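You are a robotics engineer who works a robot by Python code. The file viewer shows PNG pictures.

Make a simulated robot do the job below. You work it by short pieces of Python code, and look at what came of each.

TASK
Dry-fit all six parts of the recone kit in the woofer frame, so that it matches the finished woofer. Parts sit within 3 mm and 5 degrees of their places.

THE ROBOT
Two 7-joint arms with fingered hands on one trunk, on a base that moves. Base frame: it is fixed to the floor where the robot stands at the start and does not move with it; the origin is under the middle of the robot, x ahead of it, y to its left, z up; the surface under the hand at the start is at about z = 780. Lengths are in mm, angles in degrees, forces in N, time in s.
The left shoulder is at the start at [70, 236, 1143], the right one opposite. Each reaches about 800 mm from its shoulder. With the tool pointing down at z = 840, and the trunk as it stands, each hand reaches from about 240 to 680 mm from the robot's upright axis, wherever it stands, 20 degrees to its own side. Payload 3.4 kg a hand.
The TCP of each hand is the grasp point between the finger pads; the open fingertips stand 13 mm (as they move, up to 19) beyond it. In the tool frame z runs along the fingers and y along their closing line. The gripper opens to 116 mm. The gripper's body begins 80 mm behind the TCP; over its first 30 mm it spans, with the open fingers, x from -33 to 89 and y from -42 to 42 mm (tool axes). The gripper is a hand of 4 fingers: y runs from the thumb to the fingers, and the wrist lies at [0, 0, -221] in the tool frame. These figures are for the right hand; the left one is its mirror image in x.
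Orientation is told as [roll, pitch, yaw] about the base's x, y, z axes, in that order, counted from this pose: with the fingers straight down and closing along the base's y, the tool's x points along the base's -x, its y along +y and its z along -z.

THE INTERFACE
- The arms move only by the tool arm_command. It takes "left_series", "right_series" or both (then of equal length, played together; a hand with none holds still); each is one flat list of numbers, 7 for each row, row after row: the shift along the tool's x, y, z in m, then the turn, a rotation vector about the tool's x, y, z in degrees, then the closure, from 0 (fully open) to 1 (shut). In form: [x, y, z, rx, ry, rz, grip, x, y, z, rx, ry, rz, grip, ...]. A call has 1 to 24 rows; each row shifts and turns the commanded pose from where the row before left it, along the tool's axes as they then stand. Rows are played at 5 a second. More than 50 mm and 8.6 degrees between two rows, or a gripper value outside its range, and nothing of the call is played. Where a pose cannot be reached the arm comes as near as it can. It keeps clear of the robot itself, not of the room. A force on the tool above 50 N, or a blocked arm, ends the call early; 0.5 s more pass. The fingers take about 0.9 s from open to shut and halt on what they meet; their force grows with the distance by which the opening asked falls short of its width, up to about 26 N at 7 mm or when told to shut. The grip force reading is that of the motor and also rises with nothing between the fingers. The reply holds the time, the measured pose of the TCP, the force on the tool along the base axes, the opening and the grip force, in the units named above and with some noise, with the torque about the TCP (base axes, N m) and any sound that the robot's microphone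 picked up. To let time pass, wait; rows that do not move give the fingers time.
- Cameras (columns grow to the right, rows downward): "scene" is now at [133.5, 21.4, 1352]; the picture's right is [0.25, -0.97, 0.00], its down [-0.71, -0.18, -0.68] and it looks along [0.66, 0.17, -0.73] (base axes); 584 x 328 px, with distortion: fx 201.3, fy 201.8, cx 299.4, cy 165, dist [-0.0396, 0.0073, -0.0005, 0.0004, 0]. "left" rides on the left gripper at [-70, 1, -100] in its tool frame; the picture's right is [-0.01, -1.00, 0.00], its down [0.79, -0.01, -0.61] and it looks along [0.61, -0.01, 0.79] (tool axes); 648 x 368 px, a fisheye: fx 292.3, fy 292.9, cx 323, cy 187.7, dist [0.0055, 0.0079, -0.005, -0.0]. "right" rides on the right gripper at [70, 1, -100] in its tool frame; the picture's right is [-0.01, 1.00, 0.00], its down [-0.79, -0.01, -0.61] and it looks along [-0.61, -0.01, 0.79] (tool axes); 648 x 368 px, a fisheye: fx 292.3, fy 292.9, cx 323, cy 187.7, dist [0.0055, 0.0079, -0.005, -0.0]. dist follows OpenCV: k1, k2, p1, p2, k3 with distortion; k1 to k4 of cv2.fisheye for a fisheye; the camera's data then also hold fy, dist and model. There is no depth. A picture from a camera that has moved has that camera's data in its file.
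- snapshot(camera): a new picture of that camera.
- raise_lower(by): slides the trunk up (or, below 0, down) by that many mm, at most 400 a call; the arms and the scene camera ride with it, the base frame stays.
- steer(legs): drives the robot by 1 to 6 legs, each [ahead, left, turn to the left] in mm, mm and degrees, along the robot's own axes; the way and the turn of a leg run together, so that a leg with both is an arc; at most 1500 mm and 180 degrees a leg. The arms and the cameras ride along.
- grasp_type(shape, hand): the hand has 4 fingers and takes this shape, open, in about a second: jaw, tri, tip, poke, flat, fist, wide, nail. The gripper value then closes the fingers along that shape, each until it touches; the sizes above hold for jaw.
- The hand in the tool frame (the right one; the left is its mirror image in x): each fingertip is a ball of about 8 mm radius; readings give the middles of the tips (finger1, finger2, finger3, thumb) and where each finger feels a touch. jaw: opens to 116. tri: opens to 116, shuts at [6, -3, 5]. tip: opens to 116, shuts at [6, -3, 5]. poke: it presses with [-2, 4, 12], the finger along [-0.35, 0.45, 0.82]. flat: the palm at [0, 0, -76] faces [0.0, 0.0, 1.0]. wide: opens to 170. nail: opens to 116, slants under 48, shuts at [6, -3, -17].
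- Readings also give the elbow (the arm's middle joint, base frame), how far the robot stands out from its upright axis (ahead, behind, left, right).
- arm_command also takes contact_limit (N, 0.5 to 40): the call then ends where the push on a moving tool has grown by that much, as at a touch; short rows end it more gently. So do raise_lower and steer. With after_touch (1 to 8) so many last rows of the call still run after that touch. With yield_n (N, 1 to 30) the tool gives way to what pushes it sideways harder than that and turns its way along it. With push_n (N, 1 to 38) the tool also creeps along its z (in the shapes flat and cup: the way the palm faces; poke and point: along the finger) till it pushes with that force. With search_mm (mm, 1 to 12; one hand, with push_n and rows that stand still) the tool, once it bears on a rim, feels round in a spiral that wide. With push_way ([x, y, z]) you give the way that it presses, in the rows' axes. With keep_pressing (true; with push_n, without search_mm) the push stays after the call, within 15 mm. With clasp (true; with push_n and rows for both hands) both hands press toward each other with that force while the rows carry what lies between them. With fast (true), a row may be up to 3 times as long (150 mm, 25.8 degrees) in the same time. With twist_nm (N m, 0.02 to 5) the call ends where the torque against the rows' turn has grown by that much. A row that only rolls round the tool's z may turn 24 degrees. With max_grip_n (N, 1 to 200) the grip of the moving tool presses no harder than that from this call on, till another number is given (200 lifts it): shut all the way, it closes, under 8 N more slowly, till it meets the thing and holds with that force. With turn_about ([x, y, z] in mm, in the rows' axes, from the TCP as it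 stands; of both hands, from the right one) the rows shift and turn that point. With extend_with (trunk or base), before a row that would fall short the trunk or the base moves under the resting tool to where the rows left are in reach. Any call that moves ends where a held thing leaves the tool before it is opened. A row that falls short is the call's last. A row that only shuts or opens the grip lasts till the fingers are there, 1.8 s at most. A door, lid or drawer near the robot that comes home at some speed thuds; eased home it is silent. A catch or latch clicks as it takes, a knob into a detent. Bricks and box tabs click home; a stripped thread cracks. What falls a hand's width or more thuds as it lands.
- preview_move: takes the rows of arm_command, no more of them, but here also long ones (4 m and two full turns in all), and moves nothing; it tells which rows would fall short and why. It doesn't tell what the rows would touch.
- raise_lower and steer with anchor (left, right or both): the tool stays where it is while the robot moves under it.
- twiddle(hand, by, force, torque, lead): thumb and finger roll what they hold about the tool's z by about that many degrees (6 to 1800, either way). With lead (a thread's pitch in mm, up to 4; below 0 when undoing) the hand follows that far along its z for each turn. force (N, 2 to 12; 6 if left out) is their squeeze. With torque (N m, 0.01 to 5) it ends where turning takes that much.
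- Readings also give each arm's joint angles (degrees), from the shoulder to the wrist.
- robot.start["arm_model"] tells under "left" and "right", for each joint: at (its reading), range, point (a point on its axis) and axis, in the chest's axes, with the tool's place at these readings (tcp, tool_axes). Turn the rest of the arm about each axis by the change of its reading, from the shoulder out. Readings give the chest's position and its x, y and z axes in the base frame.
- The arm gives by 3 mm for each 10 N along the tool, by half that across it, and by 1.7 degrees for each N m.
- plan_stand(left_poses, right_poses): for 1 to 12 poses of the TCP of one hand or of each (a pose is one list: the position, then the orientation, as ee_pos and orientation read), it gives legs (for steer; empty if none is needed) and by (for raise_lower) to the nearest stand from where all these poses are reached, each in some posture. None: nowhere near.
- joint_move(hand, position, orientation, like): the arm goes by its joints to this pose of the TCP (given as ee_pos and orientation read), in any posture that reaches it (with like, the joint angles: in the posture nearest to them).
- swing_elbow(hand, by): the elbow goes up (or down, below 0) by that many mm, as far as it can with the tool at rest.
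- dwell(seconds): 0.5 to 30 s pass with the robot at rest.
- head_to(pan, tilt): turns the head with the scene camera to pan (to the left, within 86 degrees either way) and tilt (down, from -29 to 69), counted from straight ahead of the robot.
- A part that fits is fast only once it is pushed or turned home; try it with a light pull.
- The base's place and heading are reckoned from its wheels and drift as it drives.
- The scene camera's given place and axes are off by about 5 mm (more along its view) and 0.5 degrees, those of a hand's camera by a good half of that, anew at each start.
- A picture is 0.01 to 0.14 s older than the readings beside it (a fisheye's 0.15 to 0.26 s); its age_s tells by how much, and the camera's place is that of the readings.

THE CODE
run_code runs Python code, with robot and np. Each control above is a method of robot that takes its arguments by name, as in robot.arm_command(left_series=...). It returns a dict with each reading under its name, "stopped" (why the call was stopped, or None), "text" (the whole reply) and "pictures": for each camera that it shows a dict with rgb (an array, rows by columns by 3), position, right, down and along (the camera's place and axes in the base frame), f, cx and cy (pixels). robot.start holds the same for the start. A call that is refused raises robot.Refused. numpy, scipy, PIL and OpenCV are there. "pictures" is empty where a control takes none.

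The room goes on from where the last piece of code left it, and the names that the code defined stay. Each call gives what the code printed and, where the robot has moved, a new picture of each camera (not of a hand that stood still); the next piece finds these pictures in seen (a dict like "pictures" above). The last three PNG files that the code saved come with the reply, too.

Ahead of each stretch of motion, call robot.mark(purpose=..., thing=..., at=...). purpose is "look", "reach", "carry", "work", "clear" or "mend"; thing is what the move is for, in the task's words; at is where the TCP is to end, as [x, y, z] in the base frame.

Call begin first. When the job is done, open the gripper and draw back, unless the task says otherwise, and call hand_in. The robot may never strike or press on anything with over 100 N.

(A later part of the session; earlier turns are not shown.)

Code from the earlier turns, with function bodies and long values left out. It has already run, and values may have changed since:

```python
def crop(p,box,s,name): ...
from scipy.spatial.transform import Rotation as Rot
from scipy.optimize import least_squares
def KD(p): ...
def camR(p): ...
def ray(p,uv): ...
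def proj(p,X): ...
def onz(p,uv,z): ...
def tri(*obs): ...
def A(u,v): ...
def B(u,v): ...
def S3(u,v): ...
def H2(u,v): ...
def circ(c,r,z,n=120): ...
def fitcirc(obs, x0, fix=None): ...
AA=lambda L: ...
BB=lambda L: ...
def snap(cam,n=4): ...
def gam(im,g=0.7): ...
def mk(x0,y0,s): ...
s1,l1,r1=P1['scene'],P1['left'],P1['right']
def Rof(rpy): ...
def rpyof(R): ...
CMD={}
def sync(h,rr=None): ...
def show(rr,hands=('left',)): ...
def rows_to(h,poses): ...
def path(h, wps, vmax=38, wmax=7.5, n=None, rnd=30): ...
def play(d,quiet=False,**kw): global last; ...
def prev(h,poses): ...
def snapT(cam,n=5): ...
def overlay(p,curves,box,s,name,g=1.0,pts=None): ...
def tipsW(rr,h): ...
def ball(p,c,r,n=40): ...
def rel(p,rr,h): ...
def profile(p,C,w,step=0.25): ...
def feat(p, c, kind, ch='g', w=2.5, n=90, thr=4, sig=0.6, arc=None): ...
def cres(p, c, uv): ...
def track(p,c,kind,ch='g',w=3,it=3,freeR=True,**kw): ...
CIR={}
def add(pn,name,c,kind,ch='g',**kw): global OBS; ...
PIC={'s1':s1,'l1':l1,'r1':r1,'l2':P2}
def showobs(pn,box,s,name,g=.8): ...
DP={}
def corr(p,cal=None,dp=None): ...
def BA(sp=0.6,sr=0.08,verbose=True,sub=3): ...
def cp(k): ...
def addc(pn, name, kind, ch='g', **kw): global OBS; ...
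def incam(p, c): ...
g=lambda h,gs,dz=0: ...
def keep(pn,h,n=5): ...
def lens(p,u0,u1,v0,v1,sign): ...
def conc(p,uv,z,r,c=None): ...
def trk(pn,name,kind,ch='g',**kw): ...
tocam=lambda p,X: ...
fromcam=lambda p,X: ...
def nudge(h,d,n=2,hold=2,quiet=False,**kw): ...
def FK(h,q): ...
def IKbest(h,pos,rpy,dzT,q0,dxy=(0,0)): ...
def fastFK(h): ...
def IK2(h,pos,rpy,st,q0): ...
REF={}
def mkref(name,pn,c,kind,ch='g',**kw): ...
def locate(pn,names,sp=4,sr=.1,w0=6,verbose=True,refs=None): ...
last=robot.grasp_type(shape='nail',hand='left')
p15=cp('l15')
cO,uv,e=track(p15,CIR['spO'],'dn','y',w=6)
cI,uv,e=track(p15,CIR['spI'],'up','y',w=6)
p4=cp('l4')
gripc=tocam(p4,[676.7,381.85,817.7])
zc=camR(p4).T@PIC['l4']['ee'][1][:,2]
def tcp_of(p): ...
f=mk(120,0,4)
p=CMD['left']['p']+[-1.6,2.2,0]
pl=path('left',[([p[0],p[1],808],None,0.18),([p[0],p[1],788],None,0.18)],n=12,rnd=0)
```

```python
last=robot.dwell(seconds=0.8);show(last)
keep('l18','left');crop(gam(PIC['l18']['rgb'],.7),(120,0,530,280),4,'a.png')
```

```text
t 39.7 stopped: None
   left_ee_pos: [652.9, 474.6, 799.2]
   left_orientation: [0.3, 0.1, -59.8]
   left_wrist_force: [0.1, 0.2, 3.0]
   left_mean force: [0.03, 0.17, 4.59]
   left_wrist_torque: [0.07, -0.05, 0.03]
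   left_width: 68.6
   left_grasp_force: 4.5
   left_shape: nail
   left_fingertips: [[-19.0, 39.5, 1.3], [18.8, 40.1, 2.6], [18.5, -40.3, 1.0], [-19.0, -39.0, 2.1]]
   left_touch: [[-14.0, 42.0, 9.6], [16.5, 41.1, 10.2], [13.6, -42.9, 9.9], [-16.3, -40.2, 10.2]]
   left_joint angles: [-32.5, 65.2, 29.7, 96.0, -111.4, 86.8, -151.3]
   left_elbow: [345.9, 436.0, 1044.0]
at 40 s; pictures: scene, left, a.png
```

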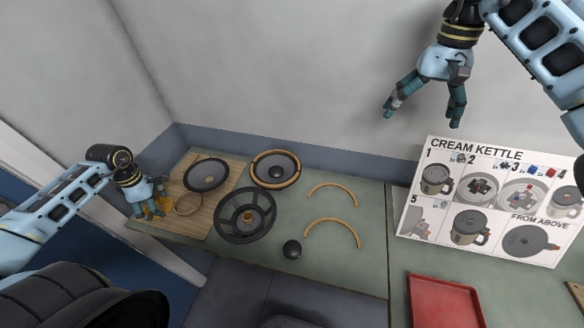

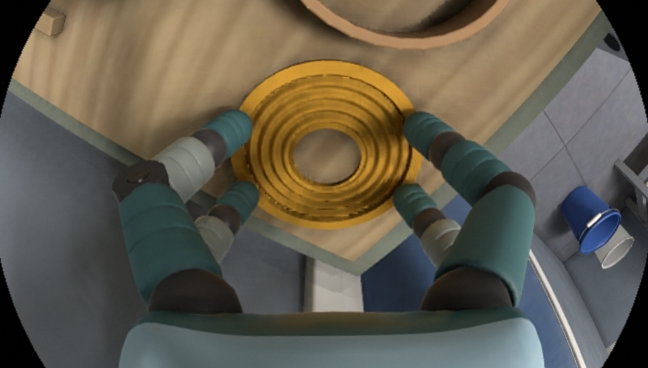

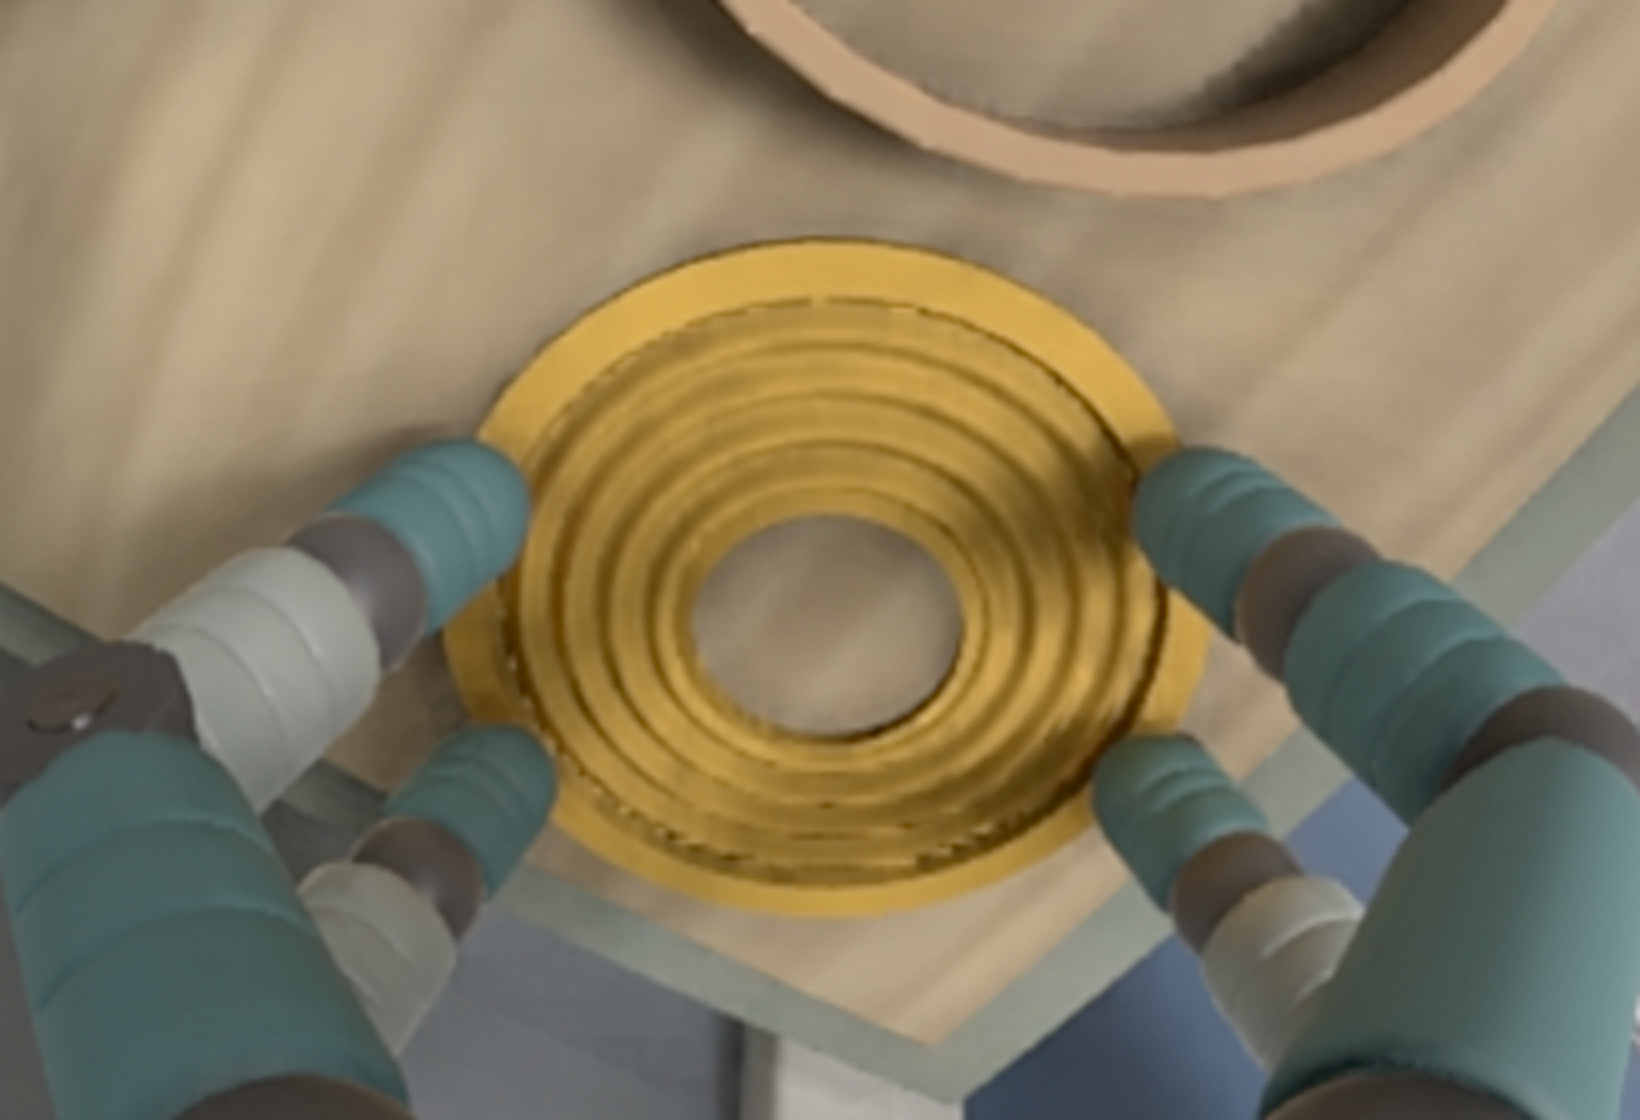

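```python
sync('left');CMD['left']['g']=1.0
robot.mark(purpose="carry",thing="spider",at=[653,157,820])
nudge('left',[0,0,10],n=2,hold=3)
keep('l19','left');crop(gam(PIC['l19']['rgb'],.7),(120,0,530,280),4,'a.png')
```

```text
t 40.9 stopped: None
   left_ee_pos: [652.8, 474.4, 806.1]
   left_orientation: [0.1, 0.1, -59.8]
   left_wrist_force: [0.7, 0.1, 0.0]
   left_mean force: [-0.21, 0.16, -0.02]
   left_wrist_torque: [0.01, -0.02, 0.04]
   left_width: 68.1
   left_grasp_force: 5.3
   left_shape: nail
   left_fingertips: [[-19.2, 32.9, 0.8], [19.3, 38.3, 2.6], [19.4, -33.3, -0.7], [-19.0, -39.0, 2.1]]
   left_touch: [-, [14.0, 41.1, 11.8], -, [-15.1, -41.7, 10.5]]
   left_joint angles: [-32.9, 65.3, 31.3, 96.6, -111.0, 88.2, -151.2]
   left_elbow: [348.0, 437.5, 1045.3]
   left joints allow a turn about the tool's z of: [20.0, -340.0]
left measured-commanded [-0.1 -0.2 -3.1]
at 41 s; pictures: scene, left, a.png
```

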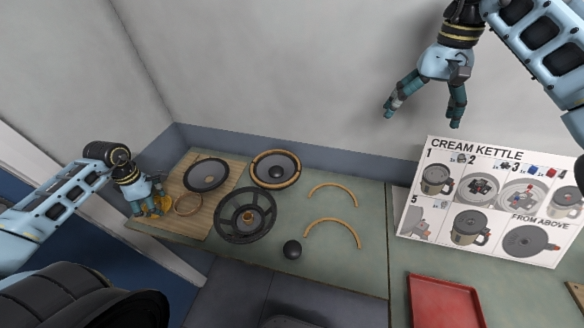

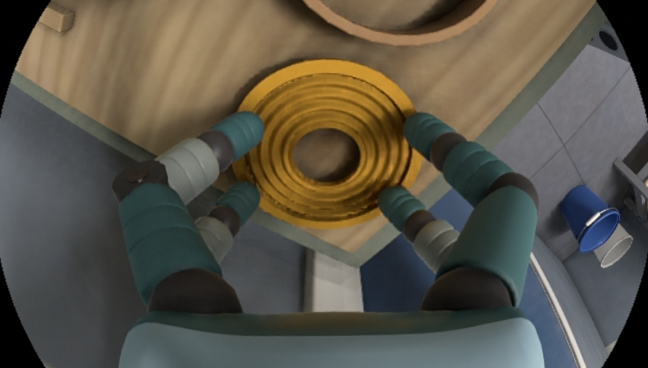

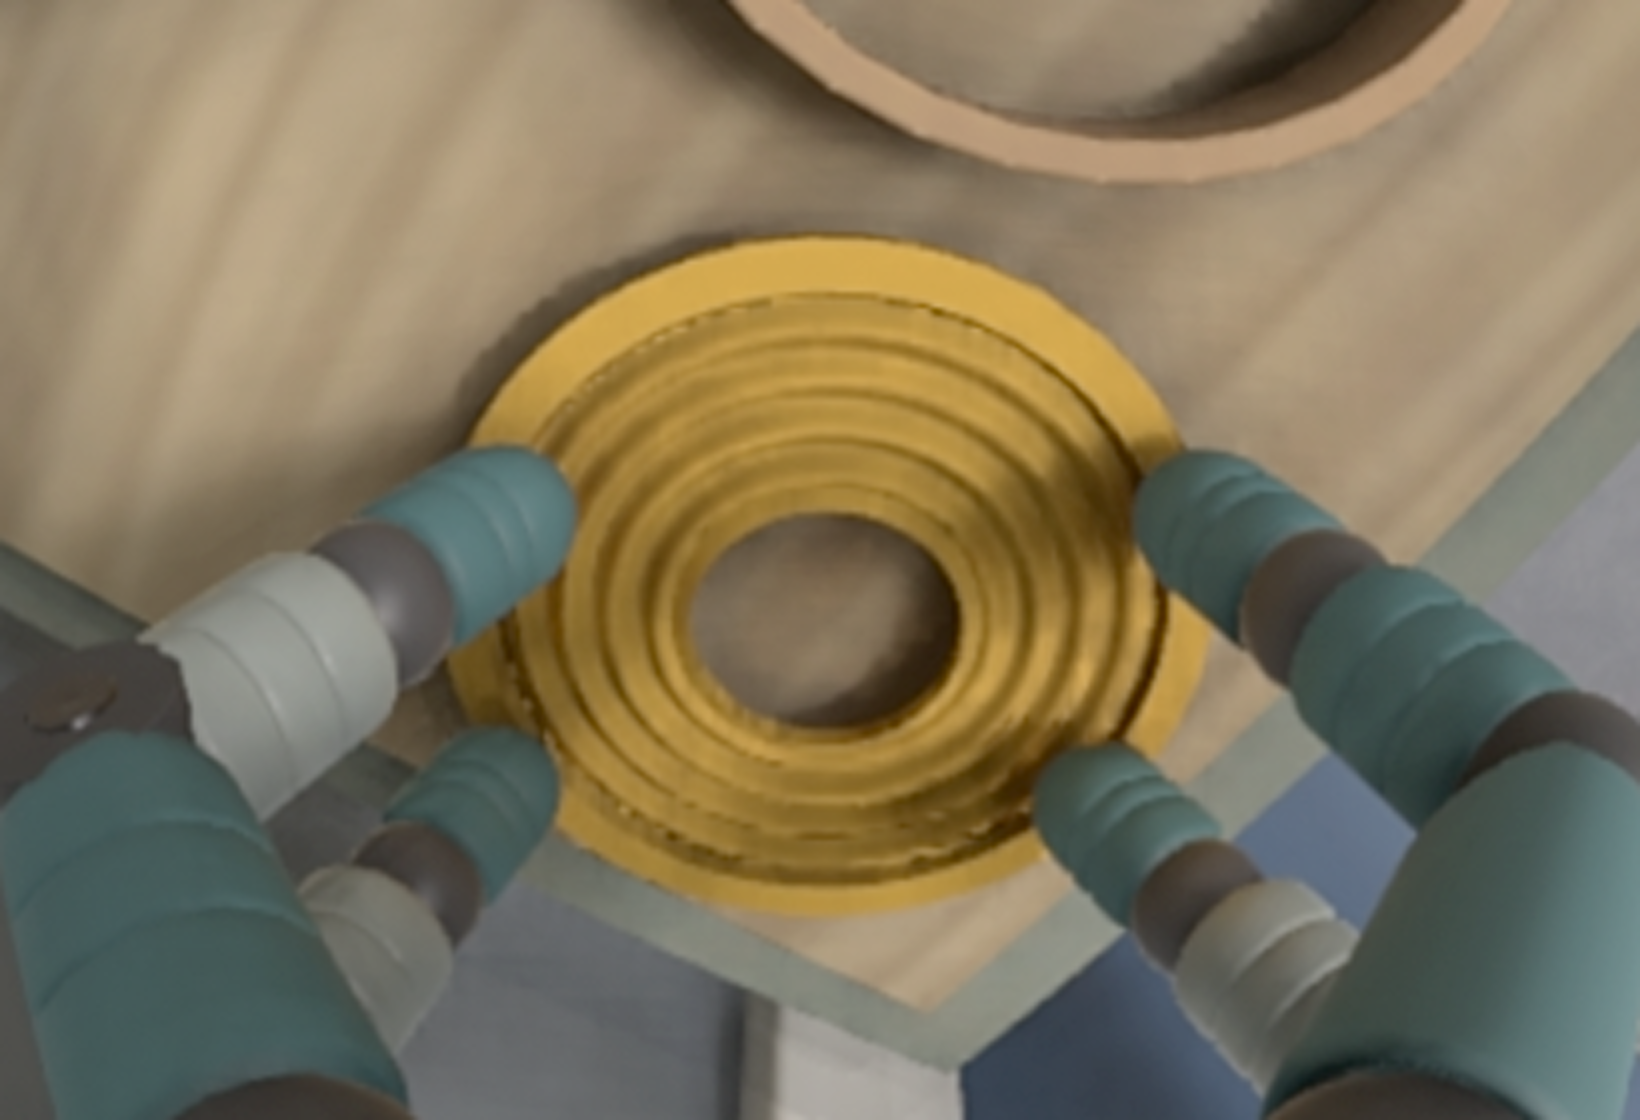

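```python
sync('left');CMD['left']['g']=1.0
def tiltcirc(x,r,n=120):
    t=np.linspace(0,2*np.pi,n,endpoint=False);R=Rot.from_rotvec(np.radians([x[3],x[4],0])).as_matrix()
    return x[:3]+(np.c_[r*np.cos(t),r*np.sin(t),0*t])@R.T
def tres(p,x,r,uv,dz=0):
    R=Rot.from_rotvec(np.radians([x[3],x[4],0])).as_matrix();q=dict(p);q['position']=R.T@(p['position']-x[:3]);q['right'],q['down'],q['along']=(R.T@camR(p)).T
    return cres(q,np.array([0,0,dz,r]),uv)
def heldspider(p,c0):
    cO,uO,e=track(p,[*c0,45.62],'dn','y',w=4,thr=8);cI,uI,e2=track(p,[c0[0],c0[1],c0[2]-.6,15.69],'up','y',w=4,thr=8)
    s=least_squares(lambda x:np.r_[tres(p,x,45.62,uO),tres(p,x,15.69,uI,-.6)*.7],[*cO[:3],0,0],loss='cauchy',f_scale=.3)
    return s.x,cO,cI,len(uO),len(uI)
for k,z in[('l16',784),('l18',784),('l19',791)]:
    p=cp(k);o=heldspider(p,[650.3,474,z]);print(k,*o,'rel grip',o[0][:3]-tcp_of(p))
pl=path('left',[([652.8,474.4,870],None,None),([653,330,900],[0,0,-45],None),([654,158,900],[0,0,-34],None),([654,158,860],None,None)],vmax=28,rnd=30)
prev('left',pl);print(len(pl))
```

```text
l16 [650.68 475.13 784.85  -0.42  -0.28] [650.5  475.43 784.    45.84] [650.33 475.71 783.4   15.8 ] 87 63 rel grip [  0.04   0.94 -14.14]
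l18 [650.28 473.13 783.65  -0.43  -0.45] [650.51 472.76 784.    45.25] [650.37 473.04 783.4   15.64] 62 71 rel grip [ -0.84   0.59 -14.3 ]
l19 [650.64 473.2  793.67  -0.63  -0.46] [649.84 474.29 791.    46.42] [649.74 474.66 790.4   15.94] 59 65 rel grip [ -0.31   0.19 -13.76]
every row is in reach
left fingertips at the last pose, as now bent (base frame): [[686.0, 174.0, 860.0], [658.0, 201.0, 858.0], [618.0, 141.0, 860.0], [646.0, 115.0, 858.0]]
18
at 41 s; pictures: scene
```

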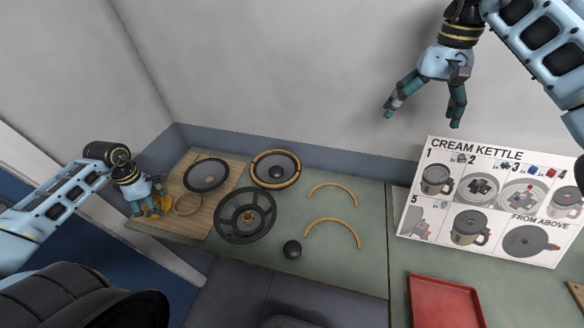

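```python
robot.mark(purpose="carry",thing="spider",at=[654,158,860])
play({'left':pl+[pl[-1]]*3})
keep('l20','left');crop(gam(PIC['l20']['rgb'],.7),(120,0,530,280),4,'a.png')
```

```text
t 44.4 stopped: stopped in row 16 (left hand): the held thing left the tool; the commanded pose is now the measured one
   left_ee_pos: [651.3, 209.2, 900.1]
   left_orientation: [0.6, 0.3, -37.1]
   left_wrist_force: [0.8, 0.2, 0.3]
   left_wrist_torque: [-0.08, -0.07, -0.04]
   left_width: 58.7
   left_grasp_force: 0.0
   left_shape: nail
   left_fingertips: [[-19.3, 35.6, -8.4], [18.9, 36.6, -5.9], [19.2, -33.4, -7.5], [-19.3, -35.3, -6.6]]
   left_joint angles: [-30.9, 112.5, 21.3, 131.5, -83.3, 69.4, -71.8]
   left_elbow: [460.4, 424.8, 1230.5]
   left joints allow a turn about the tool's z of: [100.0, -250.0]
   stopped in row 16 (left hand): the held thing left the tool; the commanded pose is now the measured one
left measured-commanded [-2.7 51.2 40.1]
at 45 s; pictures: scene, left, a.png
```

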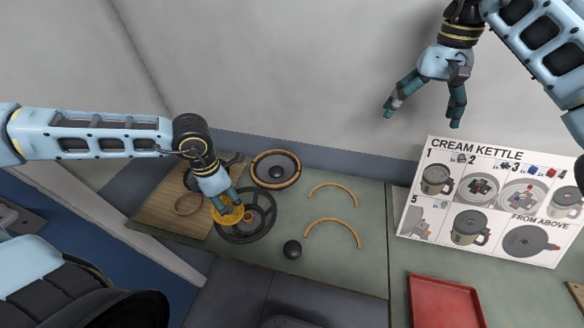

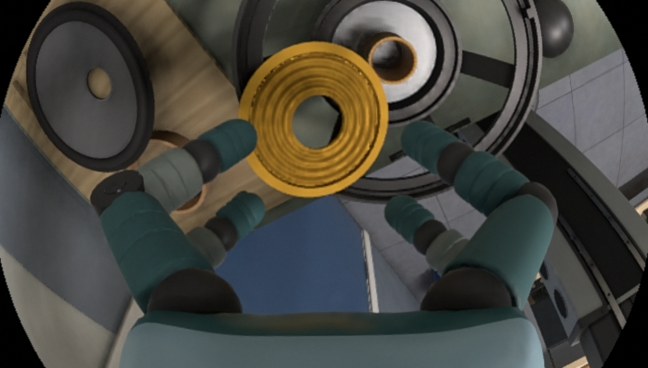

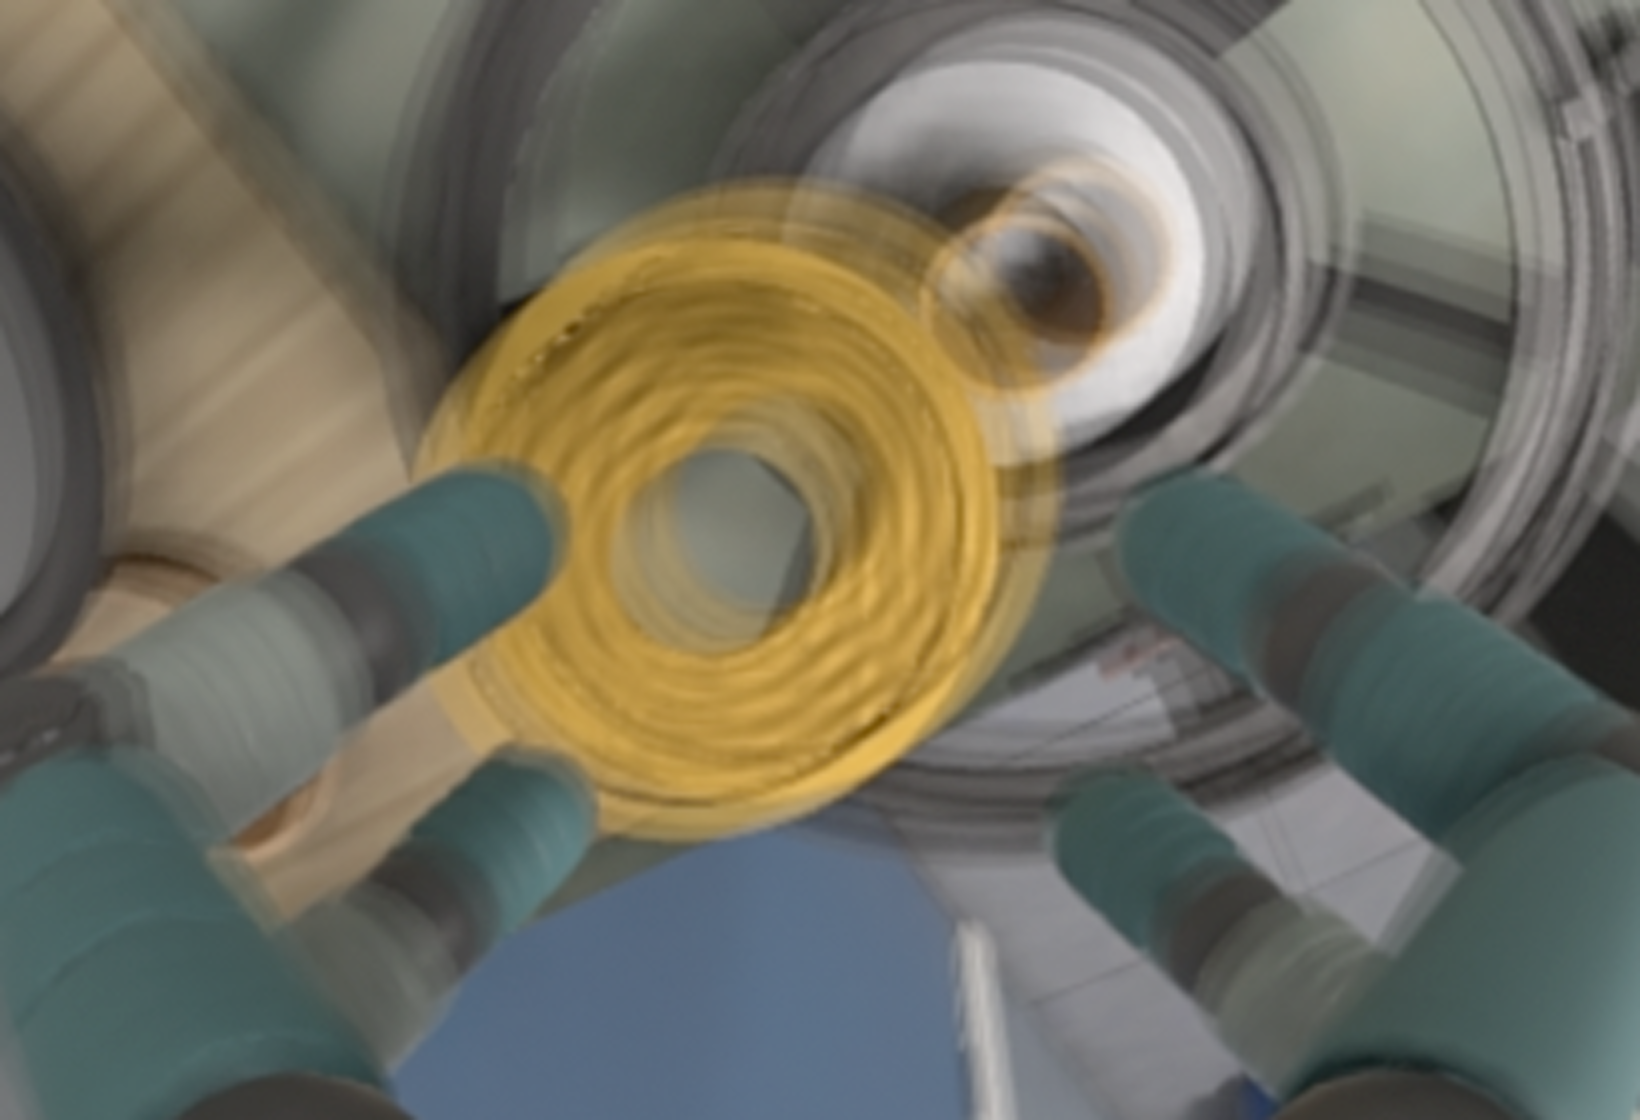

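```python
last=robot.dwell(seconds=0.6);show(last);sync('left');CMD['left']['g']=1.0
keep('l20','left');crop(gam(PIC['l20']['rgb'],.7),(150,0,560,260),4,'a.png')
PIC['s3']=snapT('scene',8)[0]
crop(gam(PIC['s3']['rgb'],.7),(170,150,310,260),9,'b.png')
```

```text
t 46.9 stopped: None
   left_ee_pos: [652.3, 212.3, 901.6]
   left_orientation: [0.8, 0.6, -37.4]
   left_wrist_force: [0.1, -1.0, -0.9]
   left_mean force: [-0.12, 0.22, -0.08]
   left_wrist_torque: [-0.02, -0.01, -0.01]
   left_width: 0.0
   left_grasp_force: 4.9
   left_shape: nail
   left_fingertips: [[-18.3, 6.9, -17.5], [18.7, 6.7, -18.2], [18.7, -5.8, -17.2], [-19.3, -4.9, -17.4]]
   left_joint angles: [-30.5, 112.1, 20.9, 131.3, -83.5, 69.8, -72.4]
   left_elbow: [457.3, 424.4, 1227.9]
at 47 s; pictures: scene, left, a.png, b.png
```

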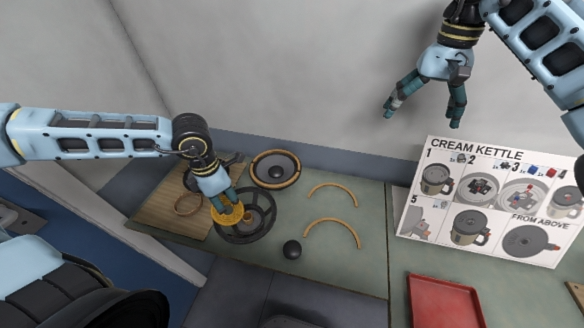

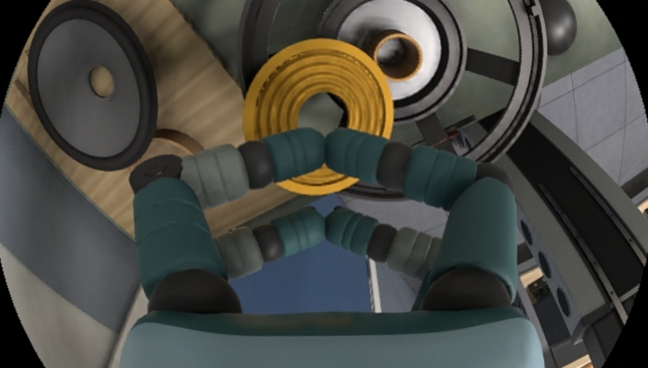

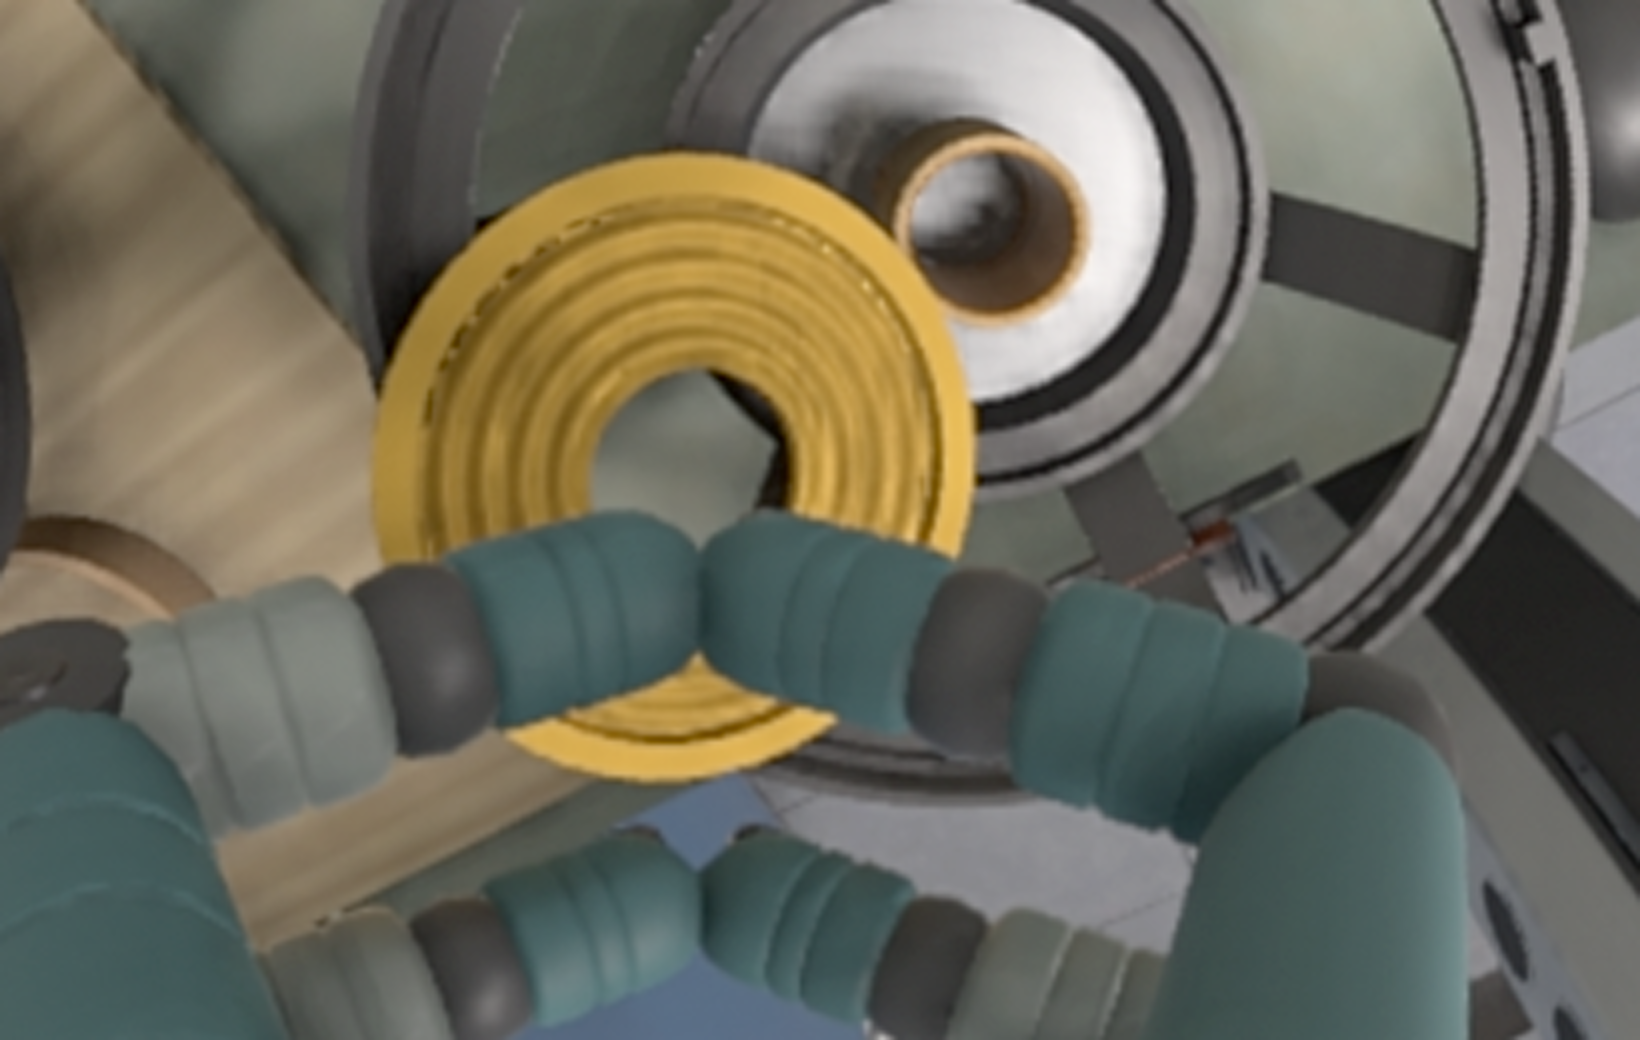

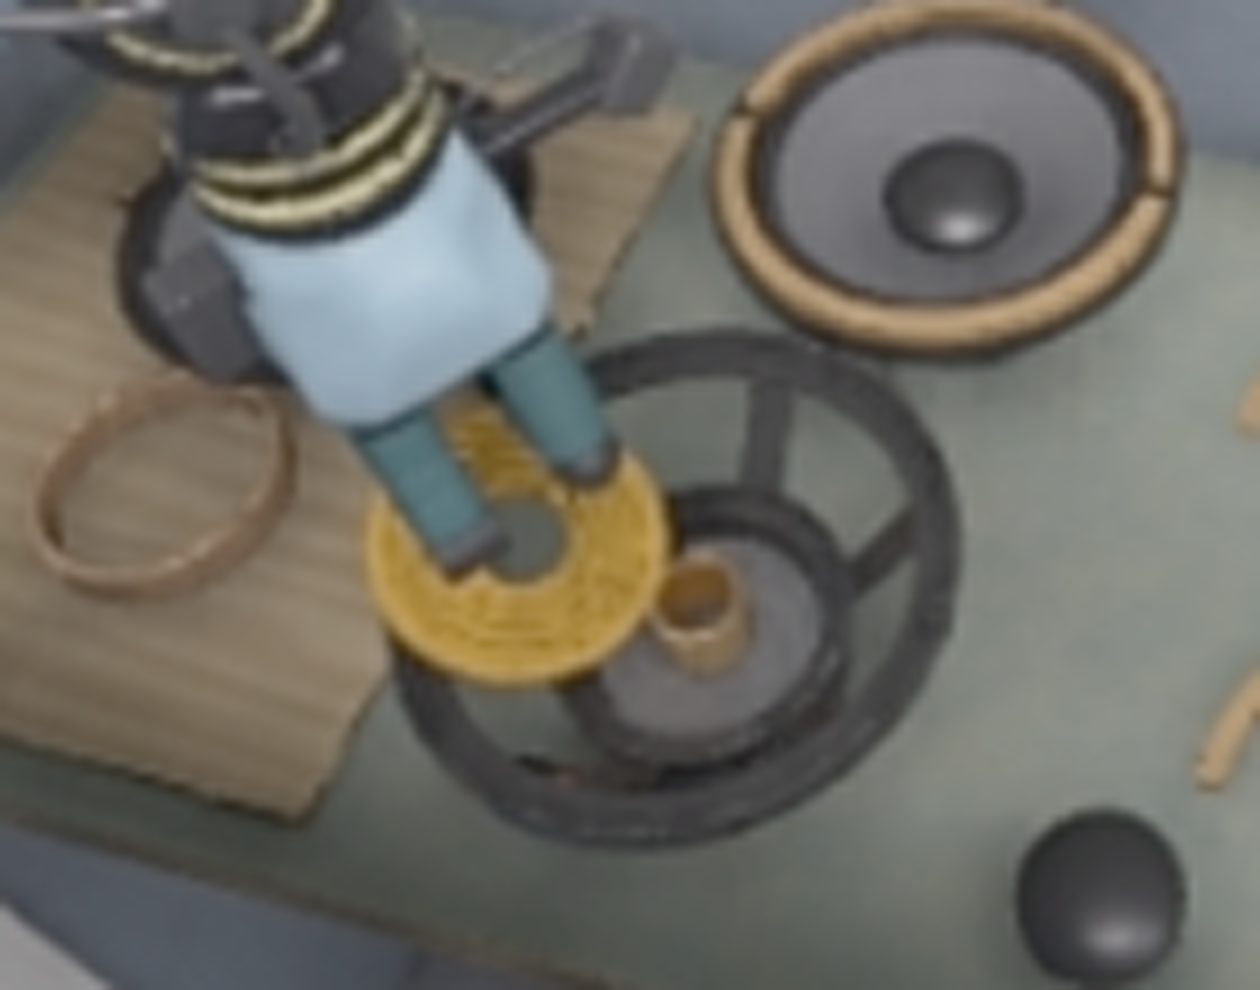

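```python
# reference rings from the clear view l14, located on the frame first
DP['l14']=np.zeros(6);p14=locate('l14',['rimI','plate','lipL','rimO'])
cT,uv,e=track(p14,[653.5,156.6,828,14.1],'br','r',w=4,sig=1.3,thr=1.5);print('coil top in l14',cT,e)
f14=mk(160,0,4)
for n,pts,z,r_ in[('lip line',[(400,380),(680,122),(951,380),(680,637),(870,200),(880,545),(480,545)],817,47),('landing outer',[(382,380),(680,101),(968,380),(680,655)],817,50),('landing inner',[(448,380),(680,175),(901,380),(680,589)],815,38),('rim inner',[(193,400),(1167,400),(680,850),(300,128),(1070,130)],847,72),('step',[(137,400),(1219,400),(680,898),(1150,140)],850,79),('lip in',[(1257,380),(680,925),(1170,100),(98,400)],856,85),('rim outer',[(80,380),(1277,380),(680,940),(1190,100)],856,87)]:
    print(n,fitcirc([(p14,f14(pts))],[653.5,156.7,z,r_],fix={2:z}))
DP['l20']=np.zeros(6)
RB={'rimI':(REF['rimI'][0],'dn','g',dict(thr=8,arc=[(-170,-60),(0,50)])),'plate':(REF['plate'][0],'dn','g',dict(thr=8,arc=[(-100,40)])),'rimO':(REF['rimO'][0],'up','g',dict(thr=8,arc=[(-170,-60),(10,60)]))}
p20=locate('l20',list(RB),refs=RB)
f20=mk(150,0,4);fs3=mk(170,150,9)
uO=np.array(f20([(372,470),(400,330),(480,225),(690,152),(860,210),(950,320),(976,450),(965,545),(660,783),(520,735),(830,720)]))
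uI=np.array(f20([(588,480),(620,400),(700,368),(770,400),(792,480)]))
uS=np.array(fs3([(366,550),(510,685),(668,545),(420,655),(620,650),(640,470)]))
ps3=cp('s3')
s=least_squares(lambda x:np.r_[tres(p20,x,45.62,uO),tres(p20,x,15.69,uI,-.6),tres(ps3,x,45.62,uS)*.5],[645,208,848,22,0]);SP=s.x;print(SP,s.fun)
nS=Rot.from_rotvec(np.radians([SP[3],SP[4],0])).apply([0,0,1]);print('normal',nS)
E=tiltcirc(SP,45.62,24)
for e_ in E:print(e_,'r from frame',np.linalg.norm(e_[:2]-[653.5,156.7]).round(1),'ang',np.degrees(np.arctan2(e_[1]-156.7,e_[0]-653.5)).round(0))
cT,uv,e=track(p20,[653.5,156.6,828,14.1],'br','r',w=4,sig=1.3,thr=1.5);print('coil top now',cT,e)
```

```text
l14 dp [-0.65 -3.42  0.03  0.95 -0.04  0.  ] [('rimI', 29, 0.25), ('plate', 29, 0.44), ('lipL', 34, 0.22), ('rimO', 25, 0.3)]
coil top in l14 [652.97 156.15 828.    14.09] 0.23504489031488865
lip line (array([654.08, 156.95, 817.  ,  46.2 ]), np.float64(0.909807932732916))
landing outer (array([653.36, 157.27, 817.  ,  50.07]), np.float64(0.5239203383139404))
landing inner (array([653.68, 157.37, 815.  ,  38.2 ]), np.float64(0.5032808105009424))
rim inner (array([653.31, 156.33, 847.  ,  73.06]), np.float64(0.379824357094269))
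step (array([652.94, 156.68, 850.  ,  81.2 ]), np.float64(0.5731645981966371))
lip in (array([654.82, 156.74, 856.  ,  84.21]), np.float64(0.2930973674726665))
rim outer (array([653.8 , 156.73, 856.  ,  87.36]), np.float64(0.009889158579699226))
l20 dp [ 1.01  1.32  1.64 -0.02  0.04  0.  ] [('rimI', 13, 0.23), ('plate', 23, 0.28), ('rimO', 20, 0.46)]
[654.38 211.53 850.07  23.63   1.48] [-0.9   0.71  1.02  0.02  0.15  0.47 -0.18  0.54  1.69 -1.19 -0.83 -0.48 -0.53 -0.77 -0.47 -1.19 -0.27  0.48  0.3   0.28  0.63  0.02]
normal [ 0.03 -0.4   0.92]
[699.99 211.77 848.93] r from frame 72.1 ang 50.0
[698.5  222.58 853.7 ] r from frame 79.8 ang 56.0
[694.   232.64 858.23] r from frame 86.1 ang 62.0
[686.8  241.26 862.2 ] r from frame 90.9 ang 69.0
[677.39 247.85 865.34] r from frame 94.2 ang 75.0
[666.42 251.97 867.44] r from frame 96.1 ang 82.0
[654.62 253.33 868.36] r from frame 96.6 ang 89.0
[642.81 251.84 868.03] r from frame 95.7 ang 96.0
[631.79 247.61 866.48] r from frame 93.5 ang 103.0
[622.3  240.92 863.81] r from frame 89.8 ang 110.0
[615.01 232.22 860.21] r from frame 84.8 ang 117.0
[610.39 222.12 855.91] r from frame 78.3 ang 123.0
[608.78 211.29 851.22] r from frame 70.6 ang 129.0
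[610.27 200.48 846.45] r from frame 61.5 ang 135.0
[614.77 190.43 841.92] r from frame 51.4 ang 139.0
[621.97 181.81 837.95] r from frame 40.3 ang 141.0
[631.37 175.22 834.81] r from frame 28.9 ang 140.0
[642.35 171.1  832.71] r from frame 18.2 ang 128.0
[654.14 169.74 831.79] r from frame 13.1 ang 87.0
[665.95 171.22 832.12] r from frame 19.1 ang 49.0
[676.98 175.46 833.67] r from frame 30.1 ang 39.0
[686.46 182.15 836.33] r from frame 41.6 ang 38.0
[693.76 190.84 839.94] r from frame 52.8 ang 40.0
[698.37 200.95 844.24] r from frame 63.0 ang 45.0
coil top now [653.3  157.   828.    14.12] 0.25109941146416276
at 47 s; pictures: none, as the robot has not moved
```

```python
Rtc=camR(cp('l4')).T@PIC['l4']['ee'][1]     # tool axes in camera axes
def tipsV(p,tips,off):return p['position']+(gripc+(np.array(tips)+off)@Rtc.T)@camR(p).T
t14=[[-19.6,37.5,5.2],[19.3,36.5,5.3],[18.8,-37.4,4.0],[-17.6,-36.3,5.0]]
t16=[[-18.9,57.1,3.7],[19.1,58.9,4.8],[19.0,-58.1,4.5],[-17.8,-56.6,4.9]]
t20=[[-18.3,6.9,-17.5],[18.7,6.7,-18.2],[18.7,-5.8,-17.2],[-19.3,-4.9,-17.4]]
for k,t,nm in[('l14',t14,'a.png'),('l16',t16,'b.png'),('l20',t20,'c.png')]:
    p=cp(k);overlay(p,[ball(p,c,8,50) for c in tipsV(p,t,[0,0,4.2])],(160,90,490,260),5,nm,.7)
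```

```text
at 47 s; pictures: a.png, b.png, c.png
```

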